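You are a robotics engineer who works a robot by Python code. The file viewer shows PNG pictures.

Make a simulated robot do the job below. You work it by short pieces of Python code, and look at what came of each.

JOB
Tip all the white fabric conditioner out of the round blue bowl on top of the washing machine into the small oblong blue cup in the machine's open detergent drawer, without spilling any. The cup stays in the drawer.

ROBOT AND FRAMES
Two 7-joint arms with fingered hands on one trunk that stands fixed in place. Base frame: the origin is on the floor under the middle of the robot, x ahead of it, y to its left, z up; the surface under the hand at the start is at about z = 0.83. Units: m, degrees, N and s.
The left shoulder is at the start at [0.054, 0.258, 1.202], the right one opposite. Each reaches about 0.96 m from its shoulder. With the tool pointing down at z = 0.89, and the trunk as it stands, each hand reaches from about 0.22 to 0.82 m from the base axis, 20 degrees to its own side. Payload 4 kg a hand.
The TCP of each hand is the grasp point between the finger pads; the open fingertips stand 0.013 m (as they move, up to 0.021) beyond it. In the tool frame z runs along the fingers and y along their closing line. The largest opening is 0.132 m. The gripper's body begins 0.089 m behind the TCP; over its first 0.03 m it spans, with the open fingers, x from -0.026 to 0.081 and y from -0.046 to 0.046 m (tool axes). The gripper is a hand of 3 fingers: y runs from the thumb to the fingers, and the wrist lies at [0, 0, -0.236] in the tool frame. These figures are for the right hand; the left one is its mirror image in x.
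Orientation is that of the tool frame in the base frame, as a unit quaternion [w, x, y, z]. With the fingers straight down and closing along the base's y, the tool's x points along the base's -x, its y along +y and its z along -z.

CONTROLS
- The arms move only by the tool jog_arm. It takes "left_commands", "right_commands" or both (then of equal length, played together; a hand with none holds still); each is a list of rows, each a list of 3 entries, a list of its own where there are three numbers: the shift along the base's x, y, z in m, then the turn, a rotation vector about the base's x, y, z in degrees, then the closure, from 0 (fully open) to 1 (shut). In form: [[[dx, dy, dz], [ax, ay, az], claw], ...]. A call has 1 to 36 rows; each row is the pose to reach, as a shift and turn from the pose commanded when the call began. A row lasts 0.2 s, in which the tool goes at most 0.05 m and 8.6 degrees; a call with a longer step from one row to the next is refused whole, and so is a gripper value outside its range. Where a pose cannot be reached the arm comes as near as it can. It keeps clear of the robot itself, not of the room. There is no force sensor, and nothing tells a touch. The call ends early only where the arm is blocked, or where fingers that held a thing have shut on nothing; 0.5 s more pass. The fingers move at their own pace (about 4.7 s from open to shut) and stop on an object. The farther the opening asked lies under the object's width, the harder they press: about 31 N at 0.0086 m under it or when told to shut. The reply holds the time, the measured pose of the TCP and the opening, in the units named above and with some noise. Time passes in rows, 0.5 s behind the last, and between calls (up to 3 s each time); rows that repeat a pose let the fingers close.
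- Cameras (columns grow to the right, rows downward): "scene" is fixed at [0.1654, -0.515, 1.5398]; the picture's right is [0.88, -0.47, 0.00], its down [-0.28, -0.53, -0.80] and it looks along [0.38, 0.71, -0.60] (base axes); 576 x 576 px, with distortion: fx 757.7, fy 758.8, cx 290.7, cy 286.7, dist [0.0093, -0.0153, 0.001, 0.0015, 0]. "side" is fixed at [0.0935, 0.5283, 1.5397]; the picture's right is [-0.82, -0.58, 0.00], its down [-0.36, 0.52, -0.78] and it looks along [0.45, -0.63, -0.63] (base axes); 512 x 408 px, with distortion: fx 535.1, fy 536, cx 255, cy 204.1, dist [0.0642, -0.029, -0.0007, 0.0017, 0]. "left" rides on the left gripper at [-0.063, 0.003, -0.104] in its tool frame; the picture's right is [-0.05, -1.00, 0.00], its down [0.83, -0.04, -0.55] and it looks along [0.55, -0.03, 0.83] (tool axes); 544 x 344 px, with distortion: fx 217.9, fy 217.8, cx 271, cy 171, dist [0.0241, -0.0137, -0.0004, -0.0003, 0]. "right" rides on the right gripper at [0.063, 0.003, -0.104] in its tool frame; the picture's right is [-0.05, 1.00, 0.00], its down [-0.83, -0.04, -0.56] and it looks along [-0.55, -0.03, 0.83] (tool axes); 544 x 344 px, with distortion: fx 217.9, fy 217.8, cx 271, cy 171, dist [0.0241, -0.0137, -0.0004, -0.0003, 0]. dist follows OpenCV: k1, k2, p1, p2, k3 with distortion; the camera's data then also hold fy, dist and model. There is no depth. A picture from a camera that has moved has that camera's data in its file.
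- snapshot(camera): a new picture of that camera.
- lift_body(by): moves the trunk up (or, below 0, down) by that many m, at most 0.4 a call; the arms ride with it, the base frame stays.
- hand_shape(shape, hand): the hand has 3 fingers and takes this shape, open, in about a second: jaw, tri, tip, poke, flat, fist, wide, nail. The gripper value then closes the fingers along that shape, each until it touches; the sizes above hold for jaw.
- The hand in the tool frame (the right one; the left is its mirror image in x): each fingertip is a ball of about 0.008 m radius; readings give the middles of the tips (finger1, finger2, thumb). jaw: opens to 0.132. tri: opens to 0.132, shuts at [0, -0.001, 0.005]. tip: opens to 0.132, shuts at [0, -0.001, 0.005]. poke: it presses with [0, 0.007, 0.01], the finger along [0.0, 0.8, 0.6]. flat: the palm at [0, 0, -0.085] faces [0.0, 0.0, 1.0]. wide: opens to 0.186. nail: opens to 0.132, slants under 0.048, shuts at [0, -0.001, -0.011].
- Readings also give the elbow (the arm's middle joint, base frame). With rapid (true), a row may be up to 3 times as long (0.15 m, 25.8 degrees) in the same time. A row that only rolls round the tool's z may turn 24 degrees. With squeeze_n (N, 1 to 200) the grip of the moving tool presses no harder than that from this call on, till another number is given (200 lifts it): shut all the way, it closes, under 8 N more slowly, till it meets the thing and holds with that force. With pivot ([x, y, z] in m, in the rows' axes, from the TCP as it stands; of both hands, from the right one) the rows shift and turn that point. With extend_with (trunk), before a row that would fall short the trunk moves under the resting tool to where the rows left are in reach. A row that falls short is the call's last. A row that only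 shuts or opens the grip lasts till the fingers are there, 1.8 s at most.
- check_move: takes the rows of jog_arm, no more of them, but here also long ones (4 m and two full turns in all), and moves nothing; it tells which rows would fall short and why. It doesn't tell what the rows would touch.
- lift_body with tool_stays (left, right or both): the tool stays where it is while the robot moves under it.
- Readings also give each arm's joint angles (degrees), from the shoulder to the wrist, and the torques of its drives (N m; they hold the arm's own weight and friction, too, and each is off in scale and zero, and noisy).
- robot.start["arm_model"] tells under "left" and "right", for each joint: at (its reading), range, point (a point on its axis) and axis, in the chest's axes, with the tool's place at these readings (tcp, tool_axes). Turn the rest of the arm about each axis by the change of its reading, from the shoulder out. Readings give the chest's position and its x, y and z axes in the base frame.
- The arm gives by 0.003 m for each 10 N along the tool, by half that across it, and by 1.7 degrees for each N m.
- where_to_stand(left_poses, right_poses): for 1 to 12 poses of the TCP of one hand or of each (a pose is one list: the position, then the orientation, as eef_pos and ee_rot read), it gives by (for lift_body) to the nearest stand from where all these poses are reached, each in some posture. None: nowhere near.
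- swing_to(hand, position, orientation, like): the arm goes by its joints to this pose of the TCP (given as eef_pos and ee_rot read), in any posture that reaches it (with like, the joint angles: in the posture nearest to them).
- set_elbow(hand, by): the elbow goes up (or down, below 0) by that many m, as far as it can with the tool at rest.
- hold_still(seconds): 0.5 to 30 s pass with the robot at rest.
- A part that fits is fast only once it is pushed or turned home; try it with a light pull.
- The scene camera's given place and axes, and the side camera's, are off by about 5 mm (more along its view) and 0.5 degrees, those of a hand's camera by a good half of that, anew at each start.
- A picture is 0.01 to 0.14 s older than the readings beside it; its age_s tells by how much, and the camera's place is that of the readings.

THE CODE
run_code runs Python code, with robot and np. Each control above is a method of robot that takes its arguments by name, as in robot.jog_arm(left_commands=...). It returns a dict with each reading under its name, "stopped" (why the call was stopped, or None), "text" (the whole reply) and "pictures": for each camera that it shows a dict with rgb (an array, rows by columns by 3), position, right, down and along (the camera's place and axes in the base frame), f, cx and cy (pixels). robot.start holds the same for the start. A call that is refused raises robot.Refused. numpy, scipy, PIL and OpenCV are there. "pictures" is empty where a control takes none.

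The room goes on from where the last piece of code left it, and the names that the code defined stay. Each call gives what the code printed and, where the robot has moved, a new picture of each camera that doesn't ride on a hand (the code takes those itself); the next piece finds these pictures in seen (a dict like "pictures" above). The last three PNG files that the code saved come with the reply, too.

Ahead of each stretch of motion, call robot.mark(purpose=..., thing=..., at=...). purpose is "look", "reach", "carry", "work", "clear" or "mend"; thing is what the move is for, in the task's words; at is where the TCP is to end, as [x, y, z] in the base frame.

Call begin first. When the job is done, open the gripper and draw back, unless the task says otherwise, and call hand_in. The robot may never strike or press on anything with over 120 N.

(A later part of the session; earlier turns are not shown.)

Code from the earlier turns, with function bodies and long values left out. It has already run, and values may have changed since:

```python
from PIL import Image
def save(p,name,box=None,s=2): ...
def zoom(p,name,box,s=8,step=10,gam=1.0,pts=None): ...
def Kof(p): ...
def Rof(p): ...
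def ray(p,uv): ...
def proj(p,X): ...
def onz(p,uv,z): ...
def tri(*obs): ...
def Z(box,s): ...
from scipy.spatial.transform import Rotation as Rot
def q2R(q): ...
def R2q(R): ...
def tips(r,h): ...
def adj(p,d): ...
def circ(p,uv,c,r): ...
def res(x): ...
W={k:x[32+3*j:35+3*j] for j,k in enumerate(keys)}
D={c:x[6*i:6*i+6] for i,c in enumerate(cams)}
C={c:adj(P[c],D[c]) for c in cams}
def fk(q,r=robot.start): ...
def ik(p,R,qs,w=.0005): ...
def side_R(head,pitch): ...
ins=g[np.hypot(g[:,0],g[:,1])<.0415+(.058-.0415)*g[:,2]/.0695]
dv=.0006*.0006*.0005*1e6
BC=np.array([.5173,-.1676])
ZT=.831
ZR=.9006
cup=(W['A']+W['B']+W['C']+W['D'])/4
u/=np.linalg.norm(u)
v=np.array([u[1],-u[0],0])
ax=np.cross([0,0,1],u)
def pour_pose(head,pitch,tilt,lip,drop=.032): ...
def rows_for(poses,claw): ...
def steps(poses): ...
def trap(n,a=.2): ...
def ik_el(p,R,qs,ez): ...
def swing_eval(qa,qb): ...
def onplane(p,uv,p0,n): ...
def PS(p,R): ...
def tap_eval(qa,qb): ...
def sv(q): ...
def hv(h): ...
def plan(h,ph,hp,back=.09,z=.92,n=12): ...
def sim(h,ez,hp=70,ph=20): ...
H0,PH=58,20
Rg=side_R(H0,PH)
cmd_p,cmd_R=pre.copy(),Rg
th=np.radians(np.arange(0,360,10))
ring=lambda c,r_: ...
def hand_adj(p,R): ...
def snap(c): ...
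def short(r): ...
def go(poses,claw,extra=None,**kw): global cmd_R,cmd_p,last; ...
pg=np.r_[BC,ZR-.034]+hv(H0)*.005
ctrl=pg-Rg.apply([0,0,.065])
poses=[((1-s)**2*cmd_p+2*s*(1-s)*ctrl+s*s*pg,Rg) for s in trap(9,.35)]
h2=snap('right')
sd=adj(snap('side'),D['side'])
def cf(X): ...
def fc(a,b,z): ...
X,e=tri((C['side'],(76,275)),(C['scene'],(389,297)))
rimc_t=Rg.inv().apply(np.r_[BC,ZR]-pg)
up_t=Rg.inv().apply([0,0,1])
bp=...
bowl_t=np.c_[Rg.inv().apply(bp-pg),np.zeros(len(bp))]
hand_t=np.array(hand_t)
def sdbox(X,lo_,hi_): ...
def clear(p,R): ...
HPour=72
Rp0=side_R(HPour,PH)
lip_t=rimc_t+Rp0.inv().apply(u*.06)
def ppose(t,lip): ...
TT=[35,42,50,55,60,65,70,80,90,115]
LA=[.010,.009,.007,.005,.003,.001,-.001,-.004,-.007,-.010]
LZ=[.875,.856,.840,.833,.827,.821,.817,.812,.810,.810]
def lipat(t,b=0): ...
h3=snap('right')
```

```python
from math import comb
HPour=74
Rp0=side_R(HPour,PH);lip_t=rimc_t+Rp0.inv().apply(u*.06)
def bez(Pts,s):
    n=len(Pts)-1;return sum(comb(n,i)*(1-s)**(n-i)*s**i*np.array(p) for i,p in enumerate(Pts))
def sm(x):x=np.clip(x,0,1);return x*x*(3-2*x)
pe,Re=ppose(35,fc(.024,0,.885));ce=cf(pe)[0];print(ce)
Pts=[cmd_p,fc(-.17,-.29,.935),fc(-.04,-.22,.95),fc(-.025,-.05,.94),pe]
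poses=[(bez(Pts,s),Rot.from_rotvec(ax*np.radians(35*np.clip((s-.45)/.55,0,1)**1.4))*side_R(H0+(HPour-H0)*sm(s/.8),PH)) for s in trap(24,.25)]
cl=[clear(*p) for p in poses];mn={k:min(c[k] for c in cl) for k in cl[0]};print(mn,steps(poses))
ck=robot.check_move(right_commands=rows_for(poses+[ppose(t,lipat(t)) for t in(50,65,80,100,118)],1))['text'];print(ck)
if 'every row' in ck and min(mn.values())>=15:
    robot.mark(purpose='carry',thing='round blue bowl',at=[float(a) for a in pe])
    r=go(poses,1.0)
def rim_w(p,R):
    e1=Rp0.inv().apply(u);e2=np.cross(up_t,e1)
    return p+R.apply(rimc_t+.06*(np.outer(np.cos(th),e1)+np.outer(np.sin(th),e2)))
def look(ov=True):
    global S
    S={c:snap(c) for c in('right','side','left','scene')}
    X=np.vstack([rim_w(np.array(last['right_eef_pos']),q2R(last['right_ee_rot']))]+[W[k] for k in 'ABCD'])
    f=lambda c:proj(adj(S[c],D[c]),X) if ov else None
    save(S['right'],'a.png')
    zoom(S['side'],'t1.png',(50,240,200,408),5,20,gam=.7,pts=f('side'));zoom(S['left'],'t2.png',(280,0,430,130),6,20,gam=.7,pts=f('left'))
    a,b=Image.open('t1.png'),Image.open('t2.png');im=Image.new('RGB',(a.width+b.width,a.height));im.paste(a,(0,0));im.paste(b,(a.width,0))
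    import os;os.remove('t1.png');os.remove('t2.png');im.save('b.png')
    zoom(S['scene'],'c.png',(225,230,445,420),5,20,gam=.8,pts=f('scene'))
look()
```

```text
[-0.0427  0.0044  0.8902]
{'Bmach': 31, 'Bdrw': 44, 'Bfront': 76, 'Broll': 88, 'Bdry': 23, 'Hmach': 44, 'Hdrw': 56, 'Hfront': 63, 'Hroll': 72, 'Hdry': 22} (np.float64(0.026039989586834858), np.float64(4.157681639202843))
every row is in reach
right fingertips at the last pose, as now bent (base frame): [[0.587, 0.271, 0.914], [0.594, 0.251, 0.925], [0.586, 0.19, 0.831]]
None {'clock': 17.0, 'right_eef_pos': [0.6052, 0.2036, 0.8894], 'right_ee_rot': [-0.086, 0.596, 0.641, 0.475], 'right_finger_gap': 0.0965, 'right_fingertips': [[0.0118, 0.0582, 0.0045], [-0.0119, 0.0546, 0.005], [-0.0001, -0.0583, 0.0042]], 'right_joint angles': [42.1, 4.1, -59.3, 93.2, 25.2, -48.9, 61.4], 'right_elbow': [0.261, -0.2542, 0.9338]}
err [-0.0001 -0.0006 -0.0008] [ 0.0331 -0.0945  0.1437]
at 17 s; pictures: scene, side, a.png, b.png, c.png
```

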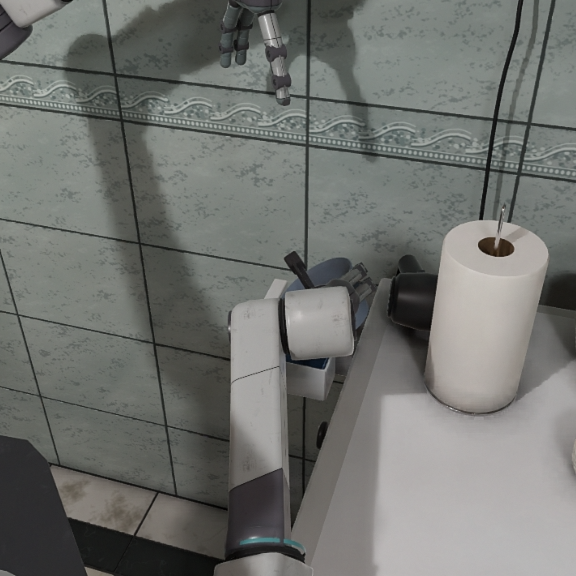

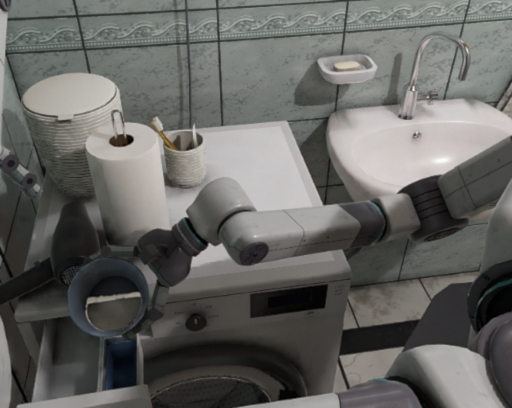

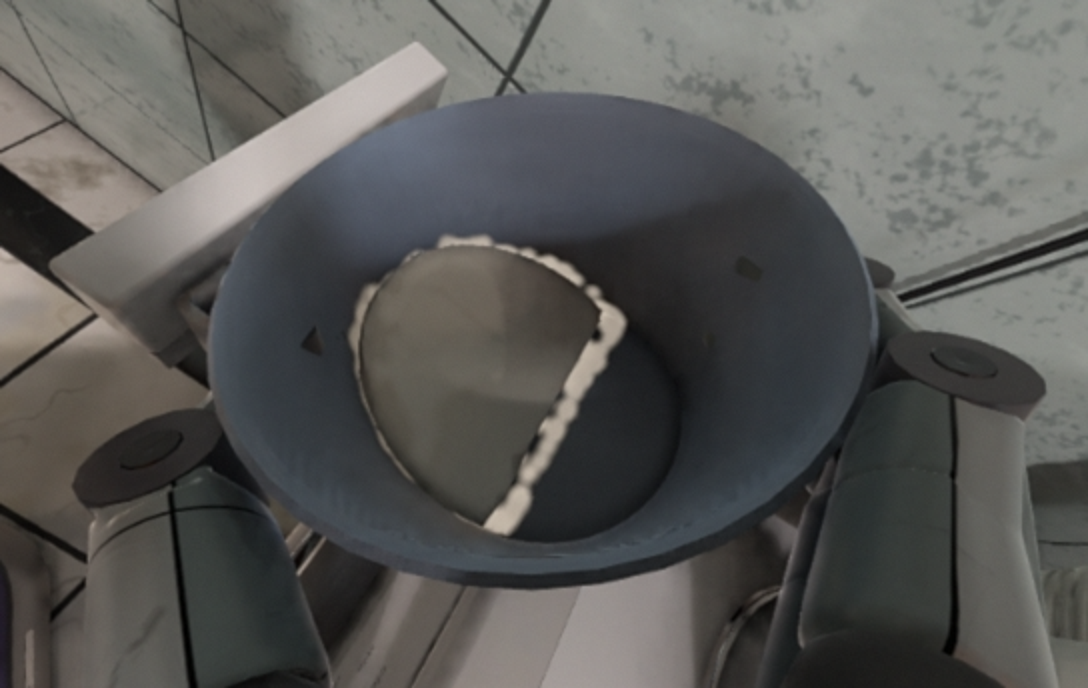

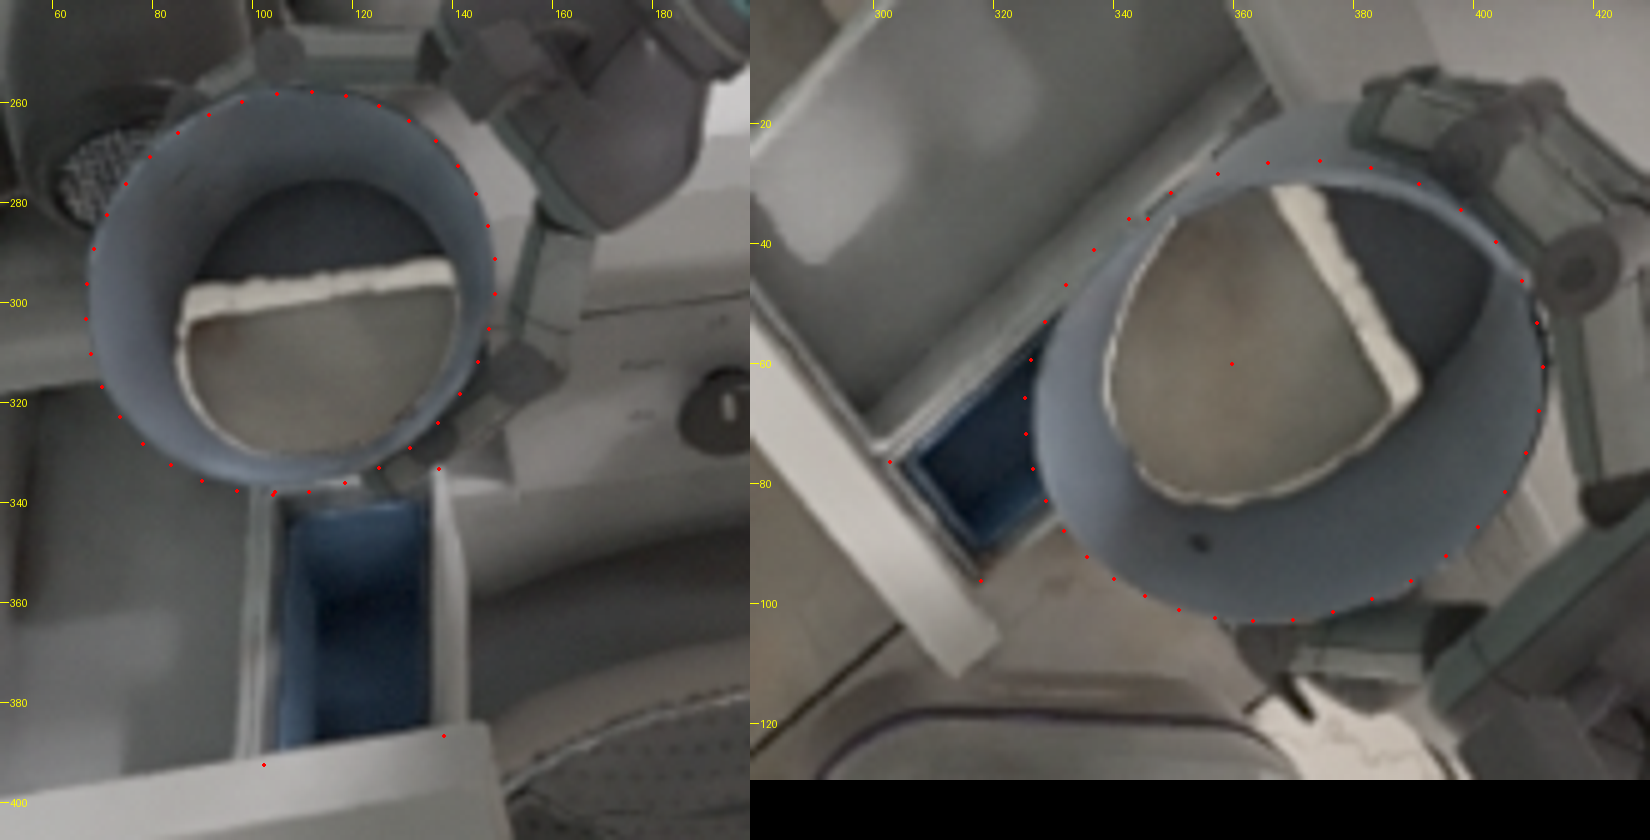

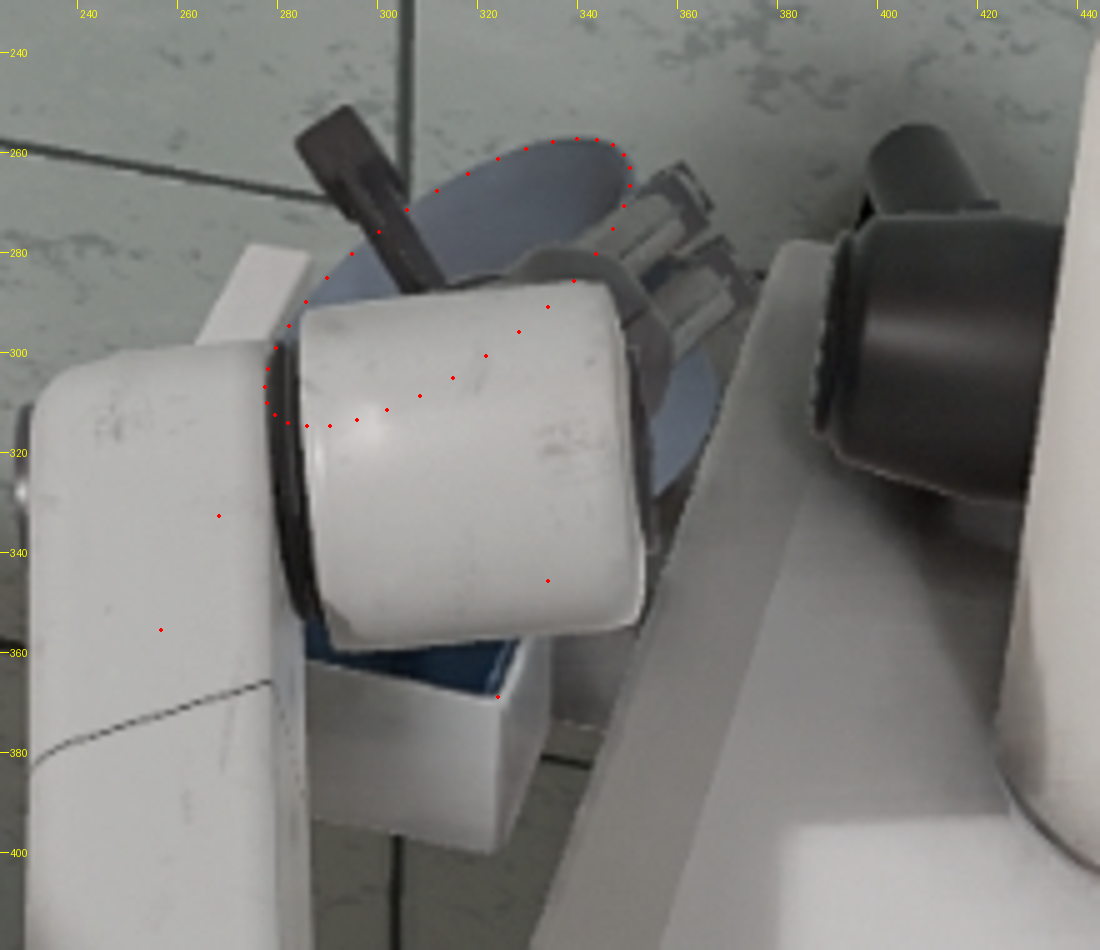

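```python
pm,Rm=np.array(last['right_eef_pos']),q2R(last['right_ee_rot'])
e1=Rp0.inv().apply(u)
sd=adj(S['side'],D['side']);lf=adj(S['left'],D['left']);hr=hand_adj(S['right'],Rm)
for d in(.015,.02,.025,.03,.035):
    X=pm+Rm.apply(rimc_t+e1*(.058-d*.015/.0695)-up_t*d);print(d,X[2].round(4),proj(sd,X),proj(lf,X),proj(hr,X))
for k in(0,.005,.01,.015):
    X=pm+Rm.apply(rimc_t-e1*k-up_t*.0665);print('bottom',k,X[2].round(4),proj(sd,X),proj(lf,X),proj(hr,X))
a=np.radians(35)
for d in(.02,.025,.03):
    hz=-(ins[:,0]-(.058-d*.0165/.0695))*np.sin(a)+(ins[:,2]-(.0695-d))*np.cos(a);print(d,(hz<0).sum()*dv)
zoom(S['side'],'a.png',(60,250,160,350),9,10,gam=.7,pts=proj(sd,[pm+Rm.apply(rimc_t+e1*(.058-d*.015/.0695)-up_t*d) for d in(0,.01,.02,.03,.04)]))
zoom(S['right'],'b.png',(90,30,450,310),3,50,gam=.7,pts=proj(hr,np.vstack([rim_w(pm,Rm)]+[pm+Rm.apply(rimc_t+e1*(.058-d*.015/.0695)-up_t*d) for d in(0,.01,.02,.03,.04)])))
```

```text
0.015 0.8749 [[112.5196 334.7973]] [[336.7784  81.3332]] [[176.8073 108.7246]]
0.02 0.8714 [[112.9354 334.2247]] [[338.0953  79.3262]] [[181.8875 116.6436]]
0.025 0.8679 [[113.3461 333.6592]] [[339.4027  77.3335]] [[186.6586 124.0829]]
0.03 0.8644 [[113.7517 333.1006]] [[340.7008  75.3551]] [[191.1477 131.0851]]
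0.035 0.861 [[114.1523 332.5489]] [[341.9895  73.3909]] [[195.3789 137.6879]]
bottom 0 0.8641 [[114.3041 301.9059]] [[373.4091  46.8685]] [[271.5699 195.0209]]
bottom 0.005 0.867 [[114.0467 298.8269]] [[376.3924  45.0344]] [[278.4261 197.9387]]
bottom 0.01 0.8699 [[113.7897 295.7578]] [[379.4421  43.16  ]] [[285.4328 200.9219]]
bottom 0.015 0.8728 [[113.533  292.6987]] [[382.56    41.2443]] [[292.5964 203.9729]]
0.02 83.97054
0.025 64.32047999999999
0.03 47.440619999999996
at 17 s; pictures: a.png, b.png
```

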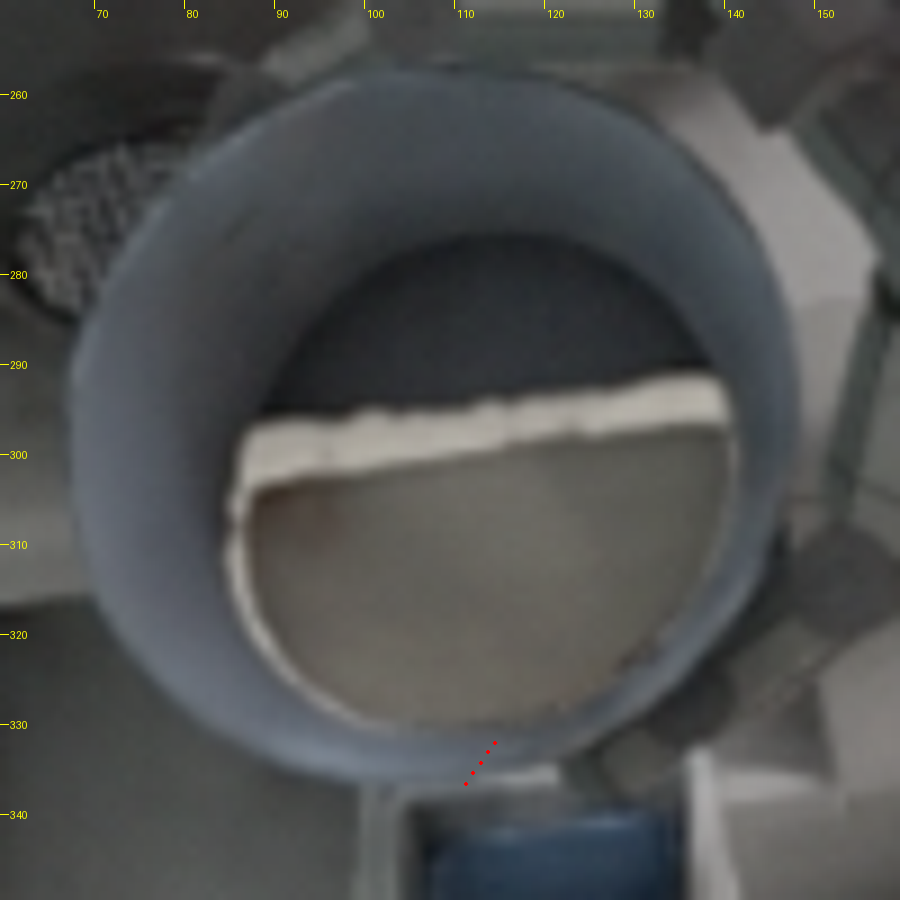

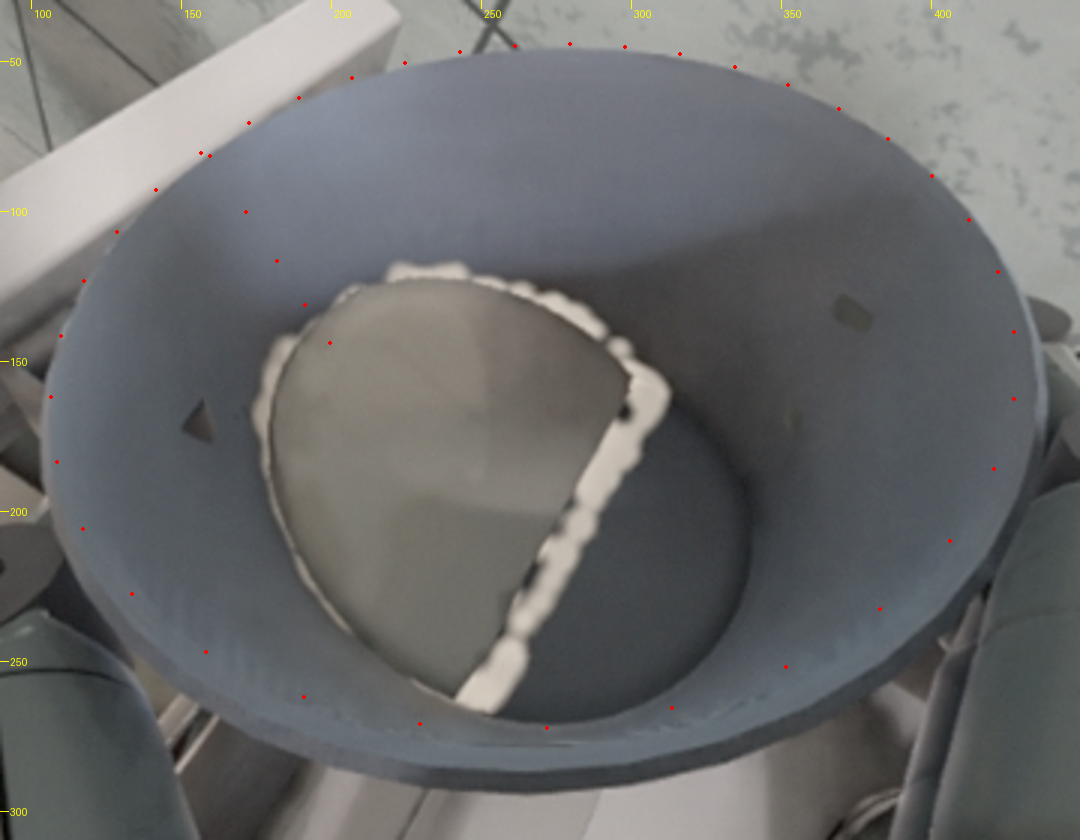

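```python
TT=[35,42,50,55,60,65,70,80,90,115]
LA=[.024,.016,.008,.005,.003,.001,-.001,-.004,-.006,-.008]
LZ=[.885,.862,.841,.833,.827,.822,.818,.813,.811,.811]
def tilt(ts):
    poses=[ppose(t,lipat(t,.0008)) for t in ts]
    cl=[clear(*p) for p in poses];print({k:min(c[k] for c in cl) for k in cl[0]})
    robot.mark(purpose='work',thing='white fabric conditioner into the small oblong blue cup',at=[float(a) for a in poses[-1][0]])
    return go(poses,1.0)
r=tilt([36,38.5,41.5,44.5,47,49.2,51,52.4,53.5,54.4,55])
look(False)
```

```text
{'Bmach': 8, 'Bdrw': 14, 'Bfront': 55, 'Broll': 77, 'Bdry': 11, 'Hmach': 50, 'Hdrw': 13, 'Hfront': 62, 'Hroll': 76, 'Hdry': 15}
None {'clock': 20.1, 'right_eef_pos': [0.6158, 0.1952, 0.8593], 'right_ee_rot': [0.067, 0.539, 0.699, 0.465], 'right_finger_gap': 0.0965, 'right_fingertips': [[0.0118, 0.0582, 0.0045], [-0.0119, 0.0546, 0.005], [-0.0001, -0.0583, 0.0042]], 'right_joint angles': [42.4, 3.8, -65.7, 89.1, 7.6, -49.0, 60.2], 'right_elbow': [0.2595, -0.2512, 0.9264]}
err [ 0.0005 -0.0004 -0.0014] [ 0.0861 -0.0321  0.0916]
at 21 s; pictures: scene, side, a.png, b.png, c.png
```

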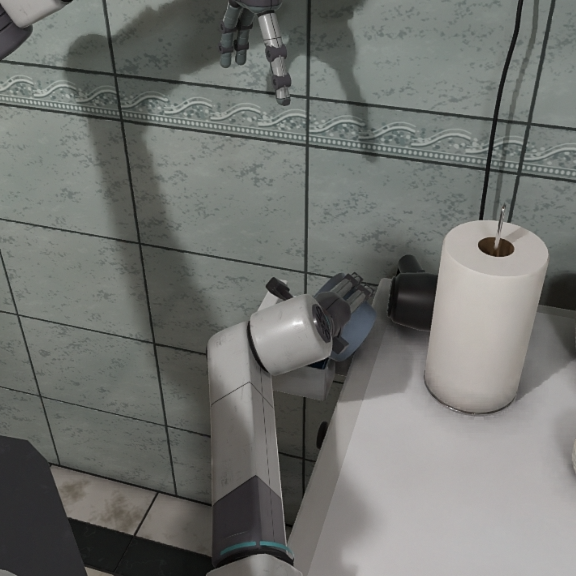

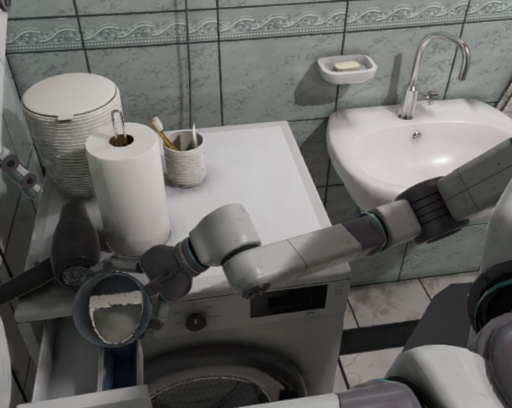

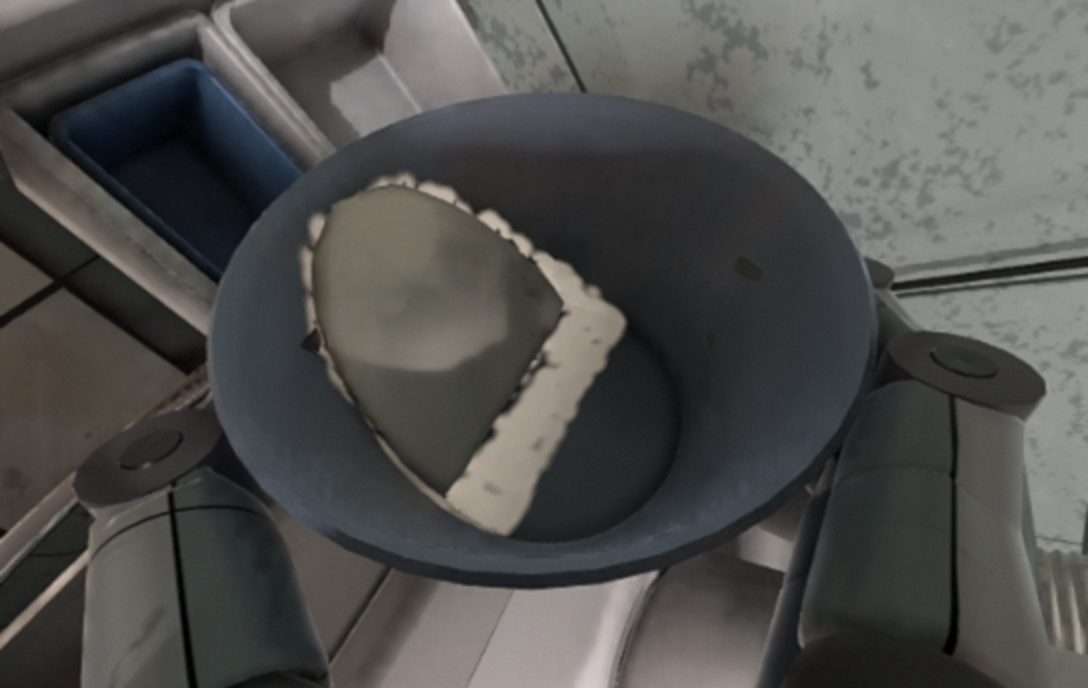

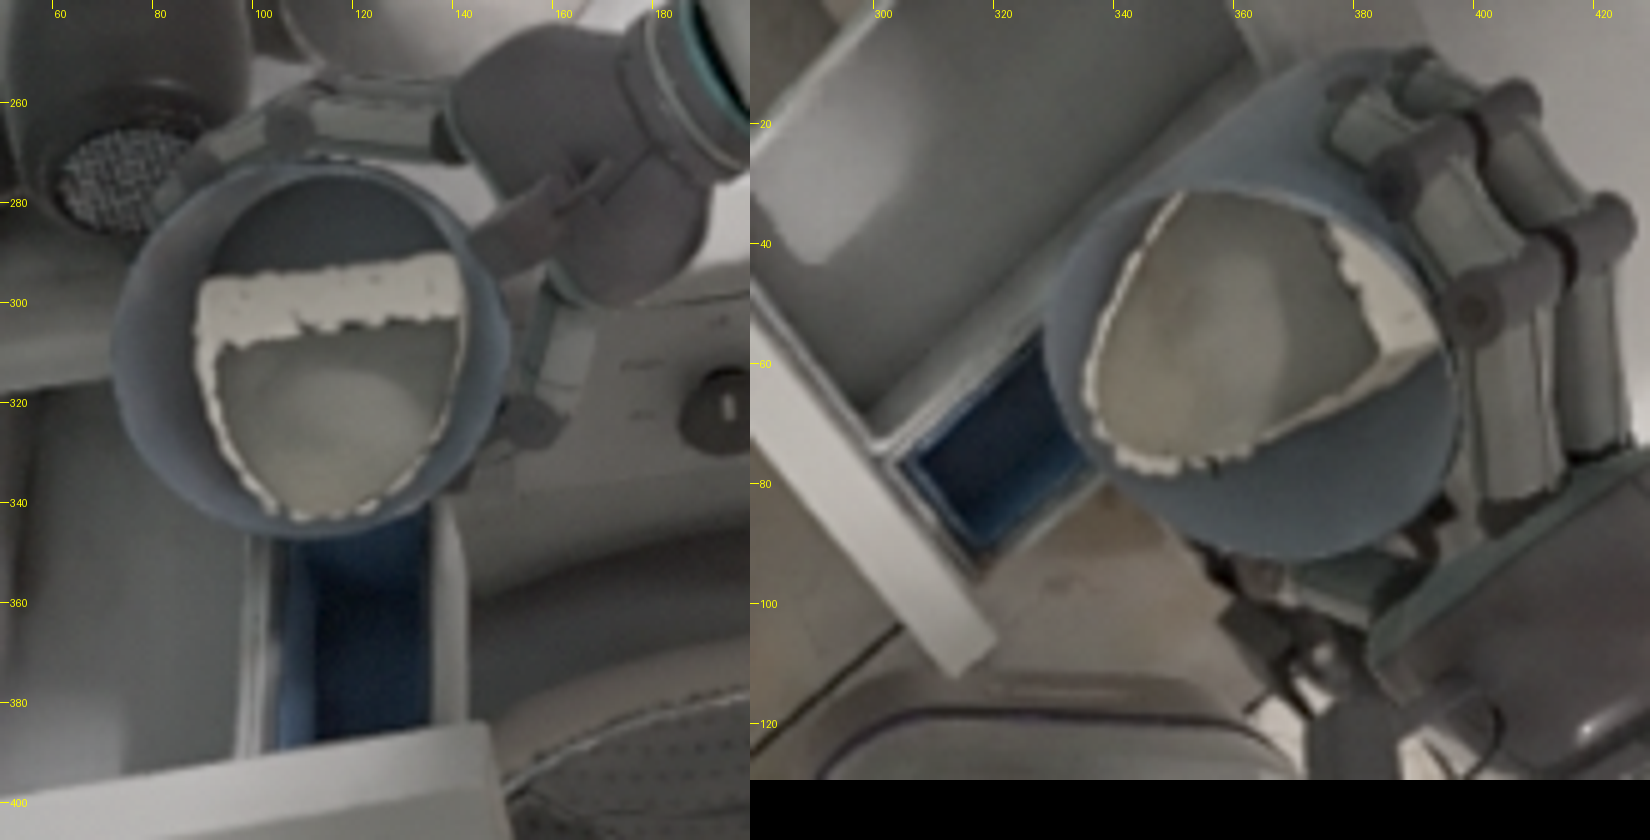

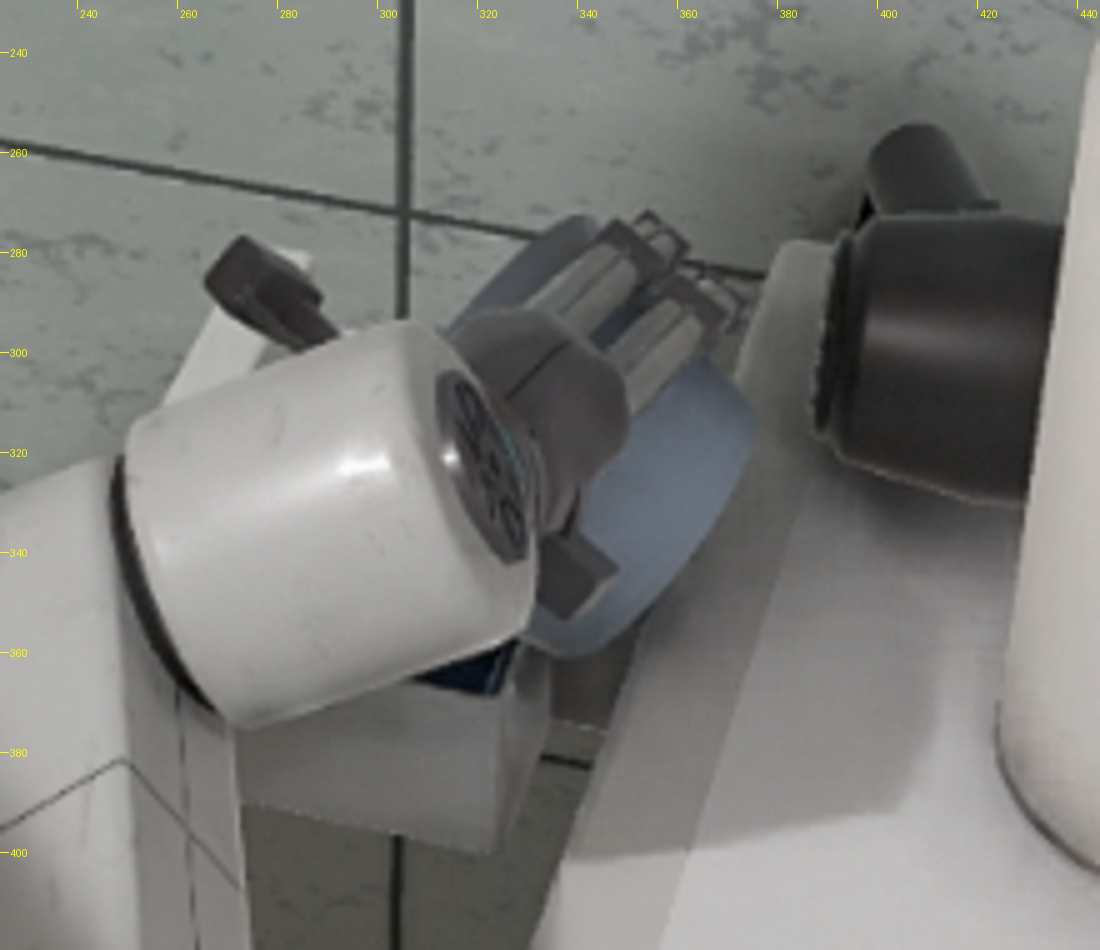

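```python
pm,Rm=np.array(last['right_eef_pos']),q2R(last['right_ee_rot'])
hr=hand_adj(S['right'],Rm)
rw=rim_w(pm,Rm);print('lip',cf(rw[0]))
for cam in(S['right'],hr):
    print('cup corners',cf(np.array([onz(cam,uv,.785) for uv in[(24,62),(97,27)]])),'holder',cf(np.array([onz(cam,uv,.7925) for uv in[(101,7),(0,51),(104,146),(158,77)]])))
X=np.vstack([rw,[np.r_[rw[0,:2],z] for z in(.785,.74)],[fc(a_,b_,.785) for a_ in np.linspace(-.045,.045,10) for b_ in(-.021,0,.021)]])
zoom(hr,'a.png',(0,0,260,200),4,20,gam=.7,pts=proj(hr,X))
sd=adj(S['side'],D['side']);zoom(sd,'b.png',(60,260,170,400),7,20,gam=.7,pts=proj(sd,X))
```

```text
lip [[0.0044 0.0008 0.8316]]
cup corners [[ 0.0504 -0.0226  0.785 ]
 [ 0.0505  0.0208  0.785 ]] holder [[ 0.0555  0.0277  0.7925]
 [ 0.0556 -0.0278  0.7925]
 [-0.0006 -0.0312  0.7925]
 [ 0.0115  0.0248  0.7925]]
cup corners [[ 0.0453 -0.0219  0.785 ]
 [ 0.0454  0.021   0.785 ]] holder [[ 0.0503  0.0278  0.7925]
 [ 0.0505 -0.027   0.7925]
 [-0.0051 -0.0304  0.7925]
 [ 0.0068  0.025   0.7925]]
at 21 s; pictures: a.png, b.png
```

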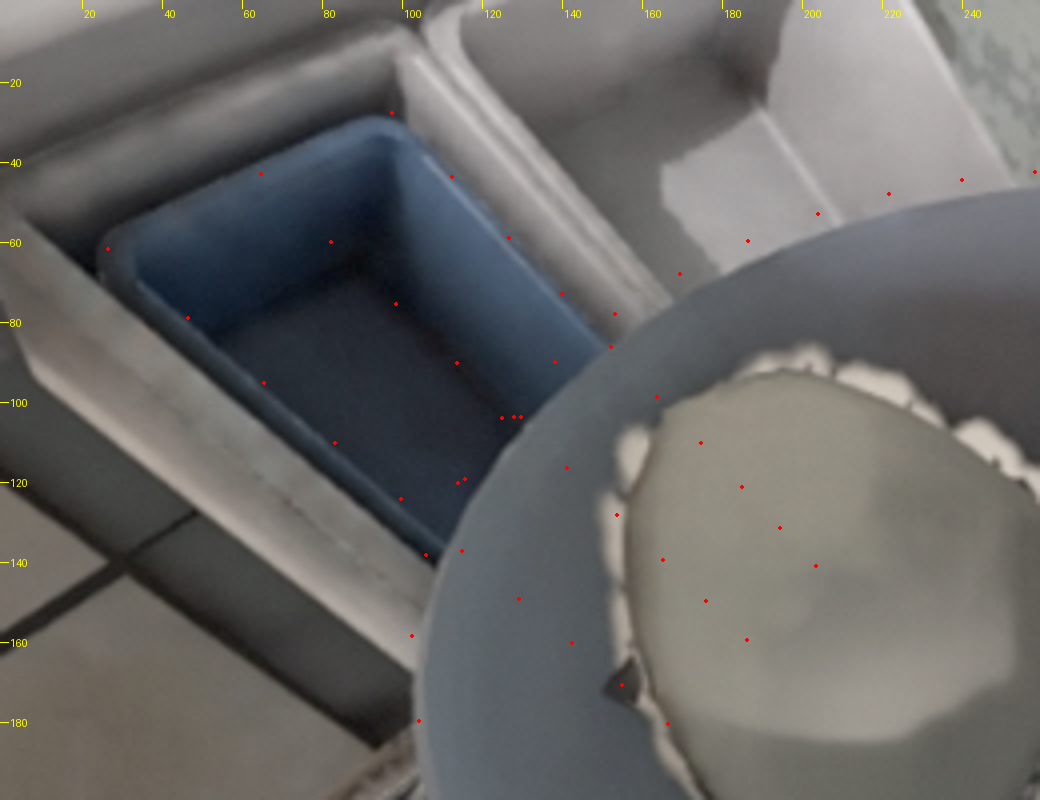

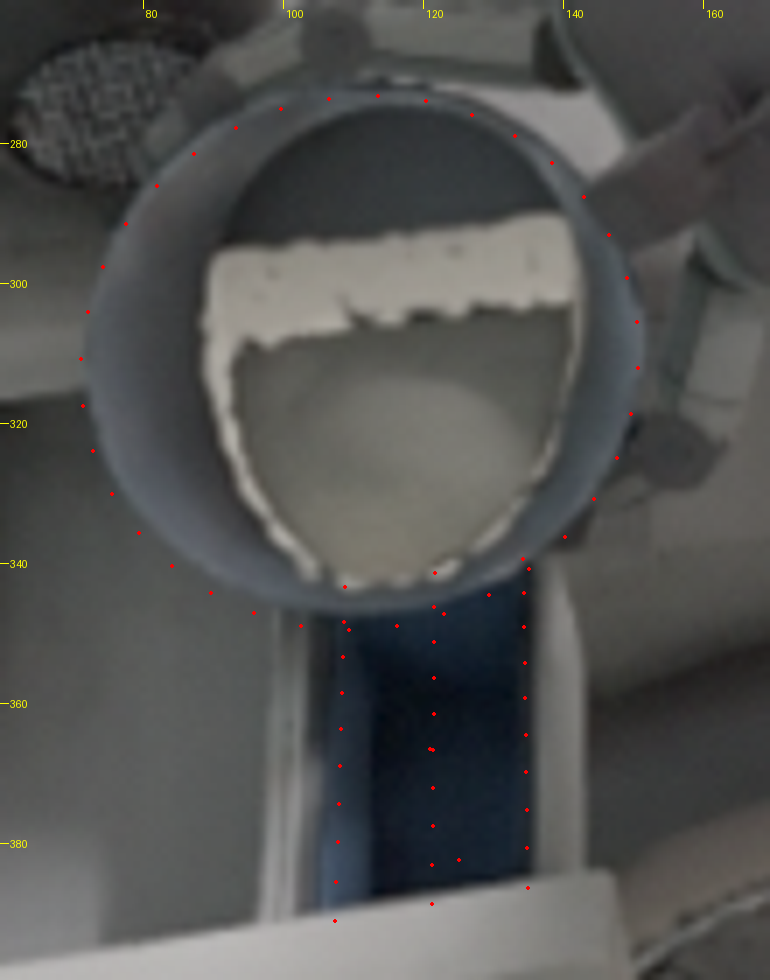

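```python
def tilt(ts,b=.0012):
    poses=[ppose(t,lipat(t,b)) for t in ts]
    cl=[clear(*p) for p in poses];print({k:min(c[k] for c in cl) for k in cl[0]})
    robot.mark(purpose='work',thing='white fabric conditioner into the small oblong blue cup',at=[float(a) for a in poses[-1][0]])
    return go(poses,1.0)
LA=[.024,.016,.008,.005,.004,.002,.001,-.002,-.004,-.004]
r=tilt(55+np.cumsum(np.linspace(.6,.3,18)))
look(False)
```

```text
{'Bmach': 8, 'Bdrw': 15, 'Bfront': 54, 'Broll': 78, 'Bdry': 12, 'Hmach': 47, 'Hdrw': 9, 'Hfront': 68, 'Hroll': 83, 'Hdry': 18}
None {'clock': 24.7, 'right_eef_pos': [0.6139, 0.1978, 0.8594], 'right_ee_rot': [0.129, 0.51, 0.717, 0.456], 'right_finger_gap': 0.0965, 'right_fingertips': [[0.0118, 0.0582, 0.0045], [-0.0119, 0.0546, 0.005], [-0.0001, -0.0583, 0.0042]], 'right_joint angles': [42.3, 2.7, -68.1, 87.9, -0.1, -50.5, 60.0], 'right_elbow': [0.2579, -0.2432, 0.9284]}
err [-0.0001  0.0004 -0.0005] [-0.0226 -0.0371  0.1604]
at 26 s; pictures: scene, side, a.png, b.png, c.png
```

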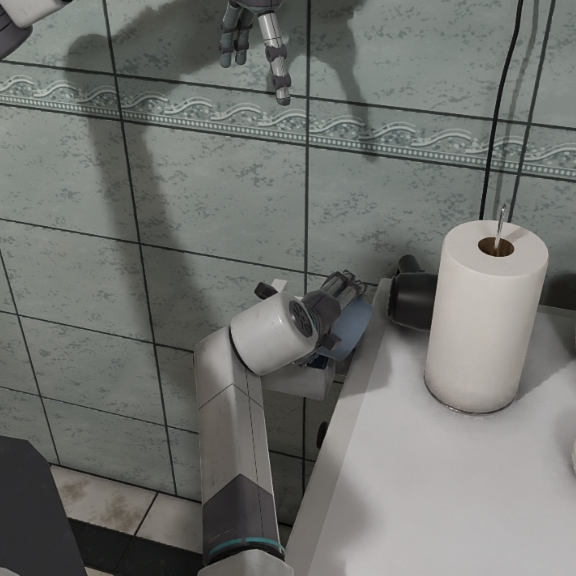

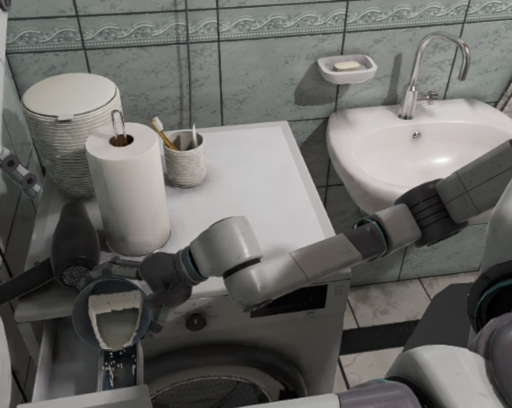

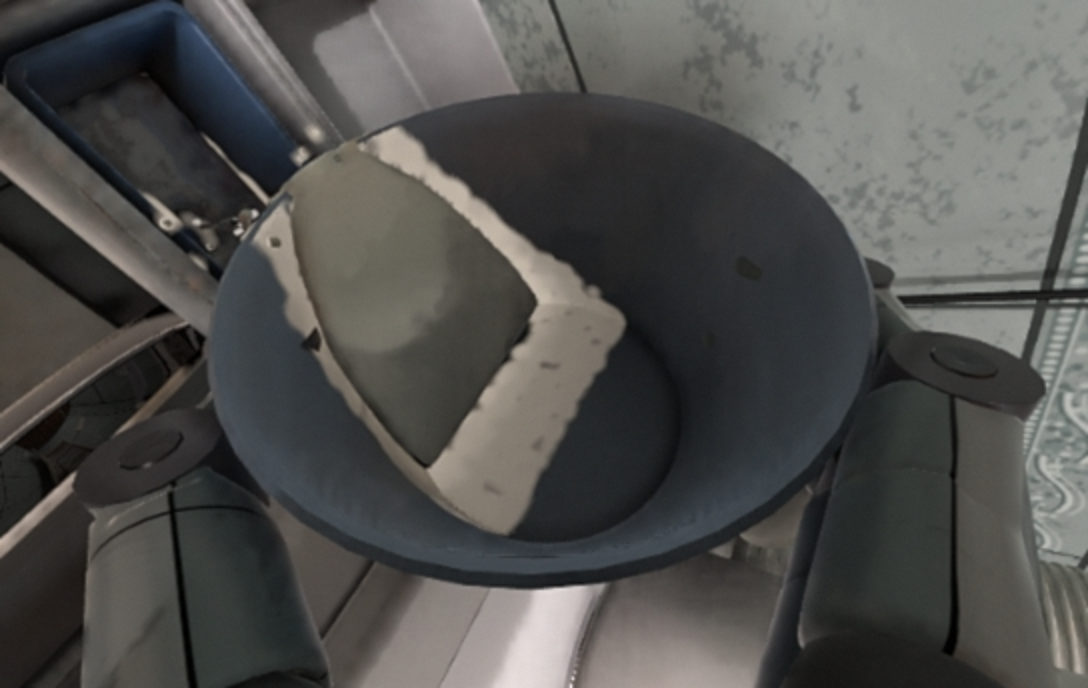

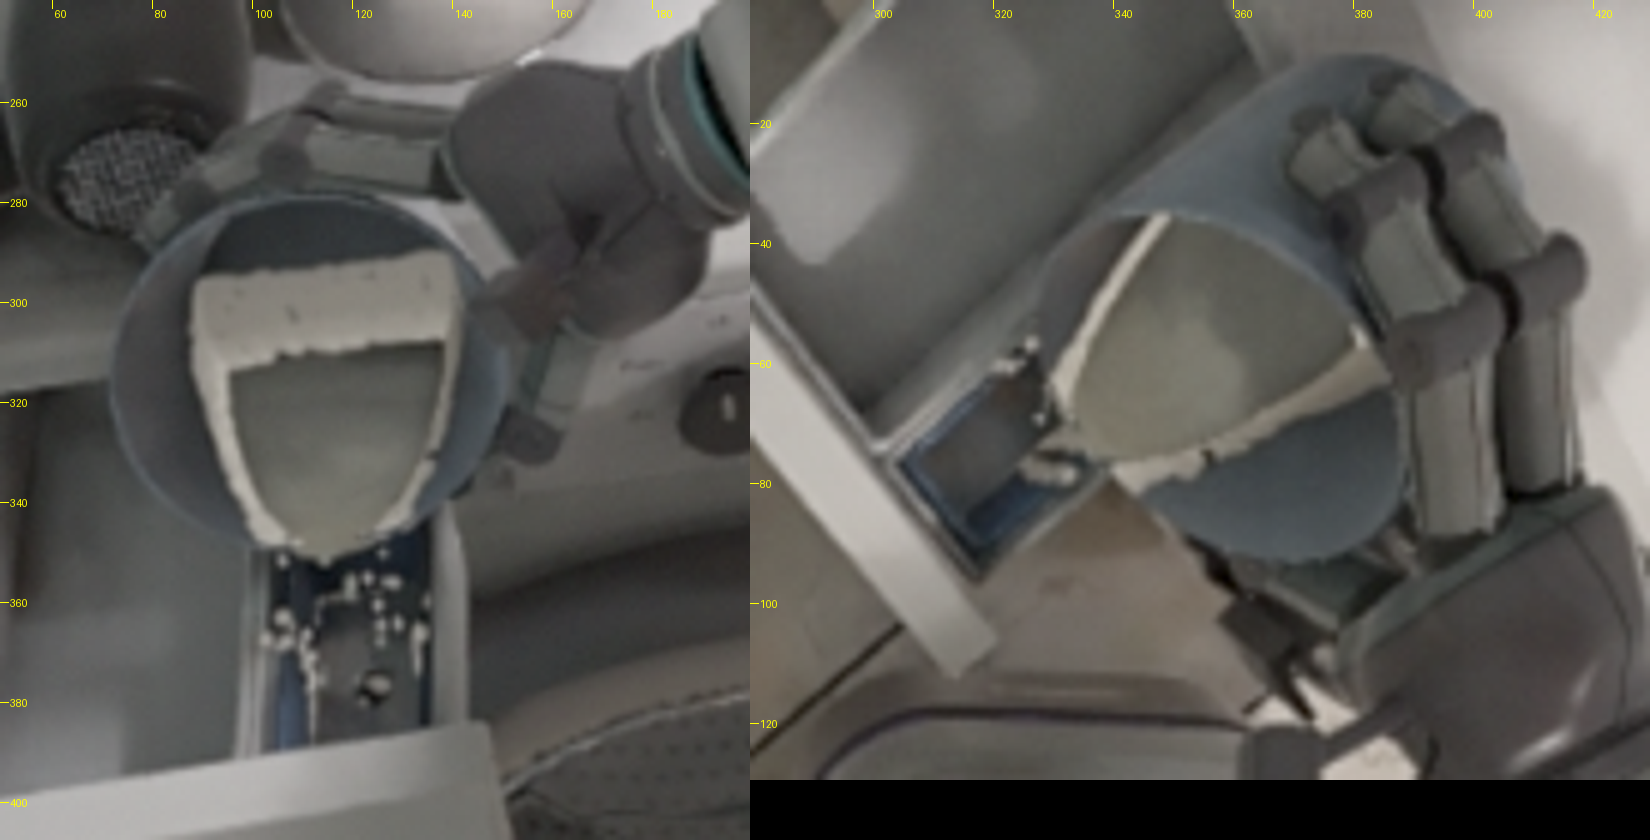

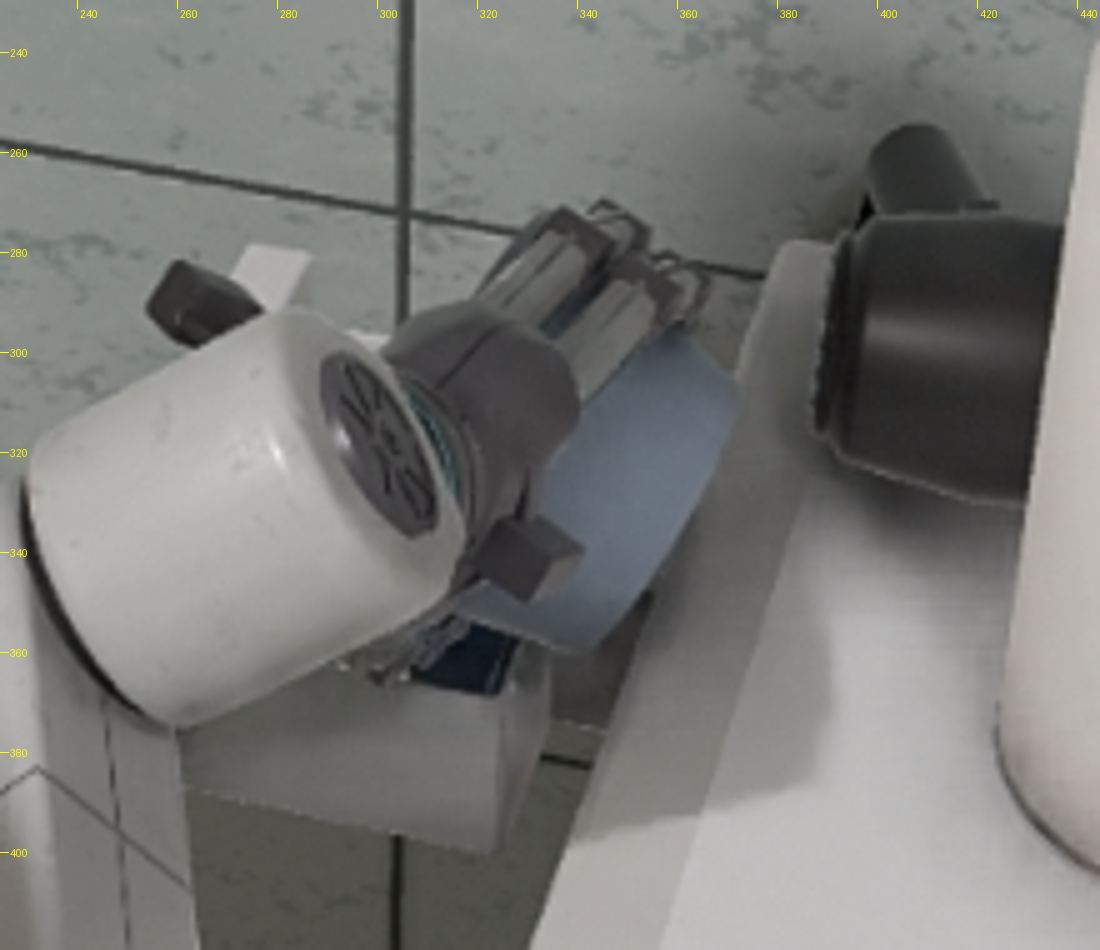

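```python
S_old=S
pm,Rm=np.array(last['right_eef_pos']),q2R(last['right_ee_rot'])
zoom(S_old['right'],'o.png',(0,0,240,180),5,20,gam=.7)
hn=snap('right');sn=snap('side')
zoom(hn,'a.png',(0,0,240,180),5,20,gam=.7)
zoom(sn,'b.png',(80,310,160,400),11,10,gam=.7)
hr=hand_adj(S_old['right'],Rm);upw=Rm.apply(up_t);rc=pm+Rm.apply(rimc_t)
print('film ends at the rim',cf(np.array([onplane(hr,uv,rc,upw) for uv in[(127,119),(200,63),(141,95),(178,71)]])))
sd=adj(S_old['side'],D['side']);print(cf(np.array([onplane(sd,uv,rc,upw) for uv in[(99.5,348.5),(129,346)]])))
print('spots',cf(np.array([onz(sd,uv,.785) for uv in[(106,364),(103,367),(107,368),(135,360),(133,366)]])))
```

```text
film ends at the rim [[-0.0025 -0.0258  0.8341]
 [-0.0025  0.0211  0.8345]
 [ 0.0008 -0.0116  0.8277]
 [-0.0001  0.0106  0.8295]]
[[-0.0013  0.0264  0.832 ]
 [ 0.0004 -0.0183  0.8285]]
spots [[-0.005   0.0245  0.785 ]
 [-0.0003  0.0291  0.785 ]
 [ 0.0029  0.0227  0.785 ]
 [-0.0034 -0.0217  0.785 ]
 [ 0.0074 -0.0184  0.785 ]]
at 30 s; pictures: o.png, a.png, b.png
```

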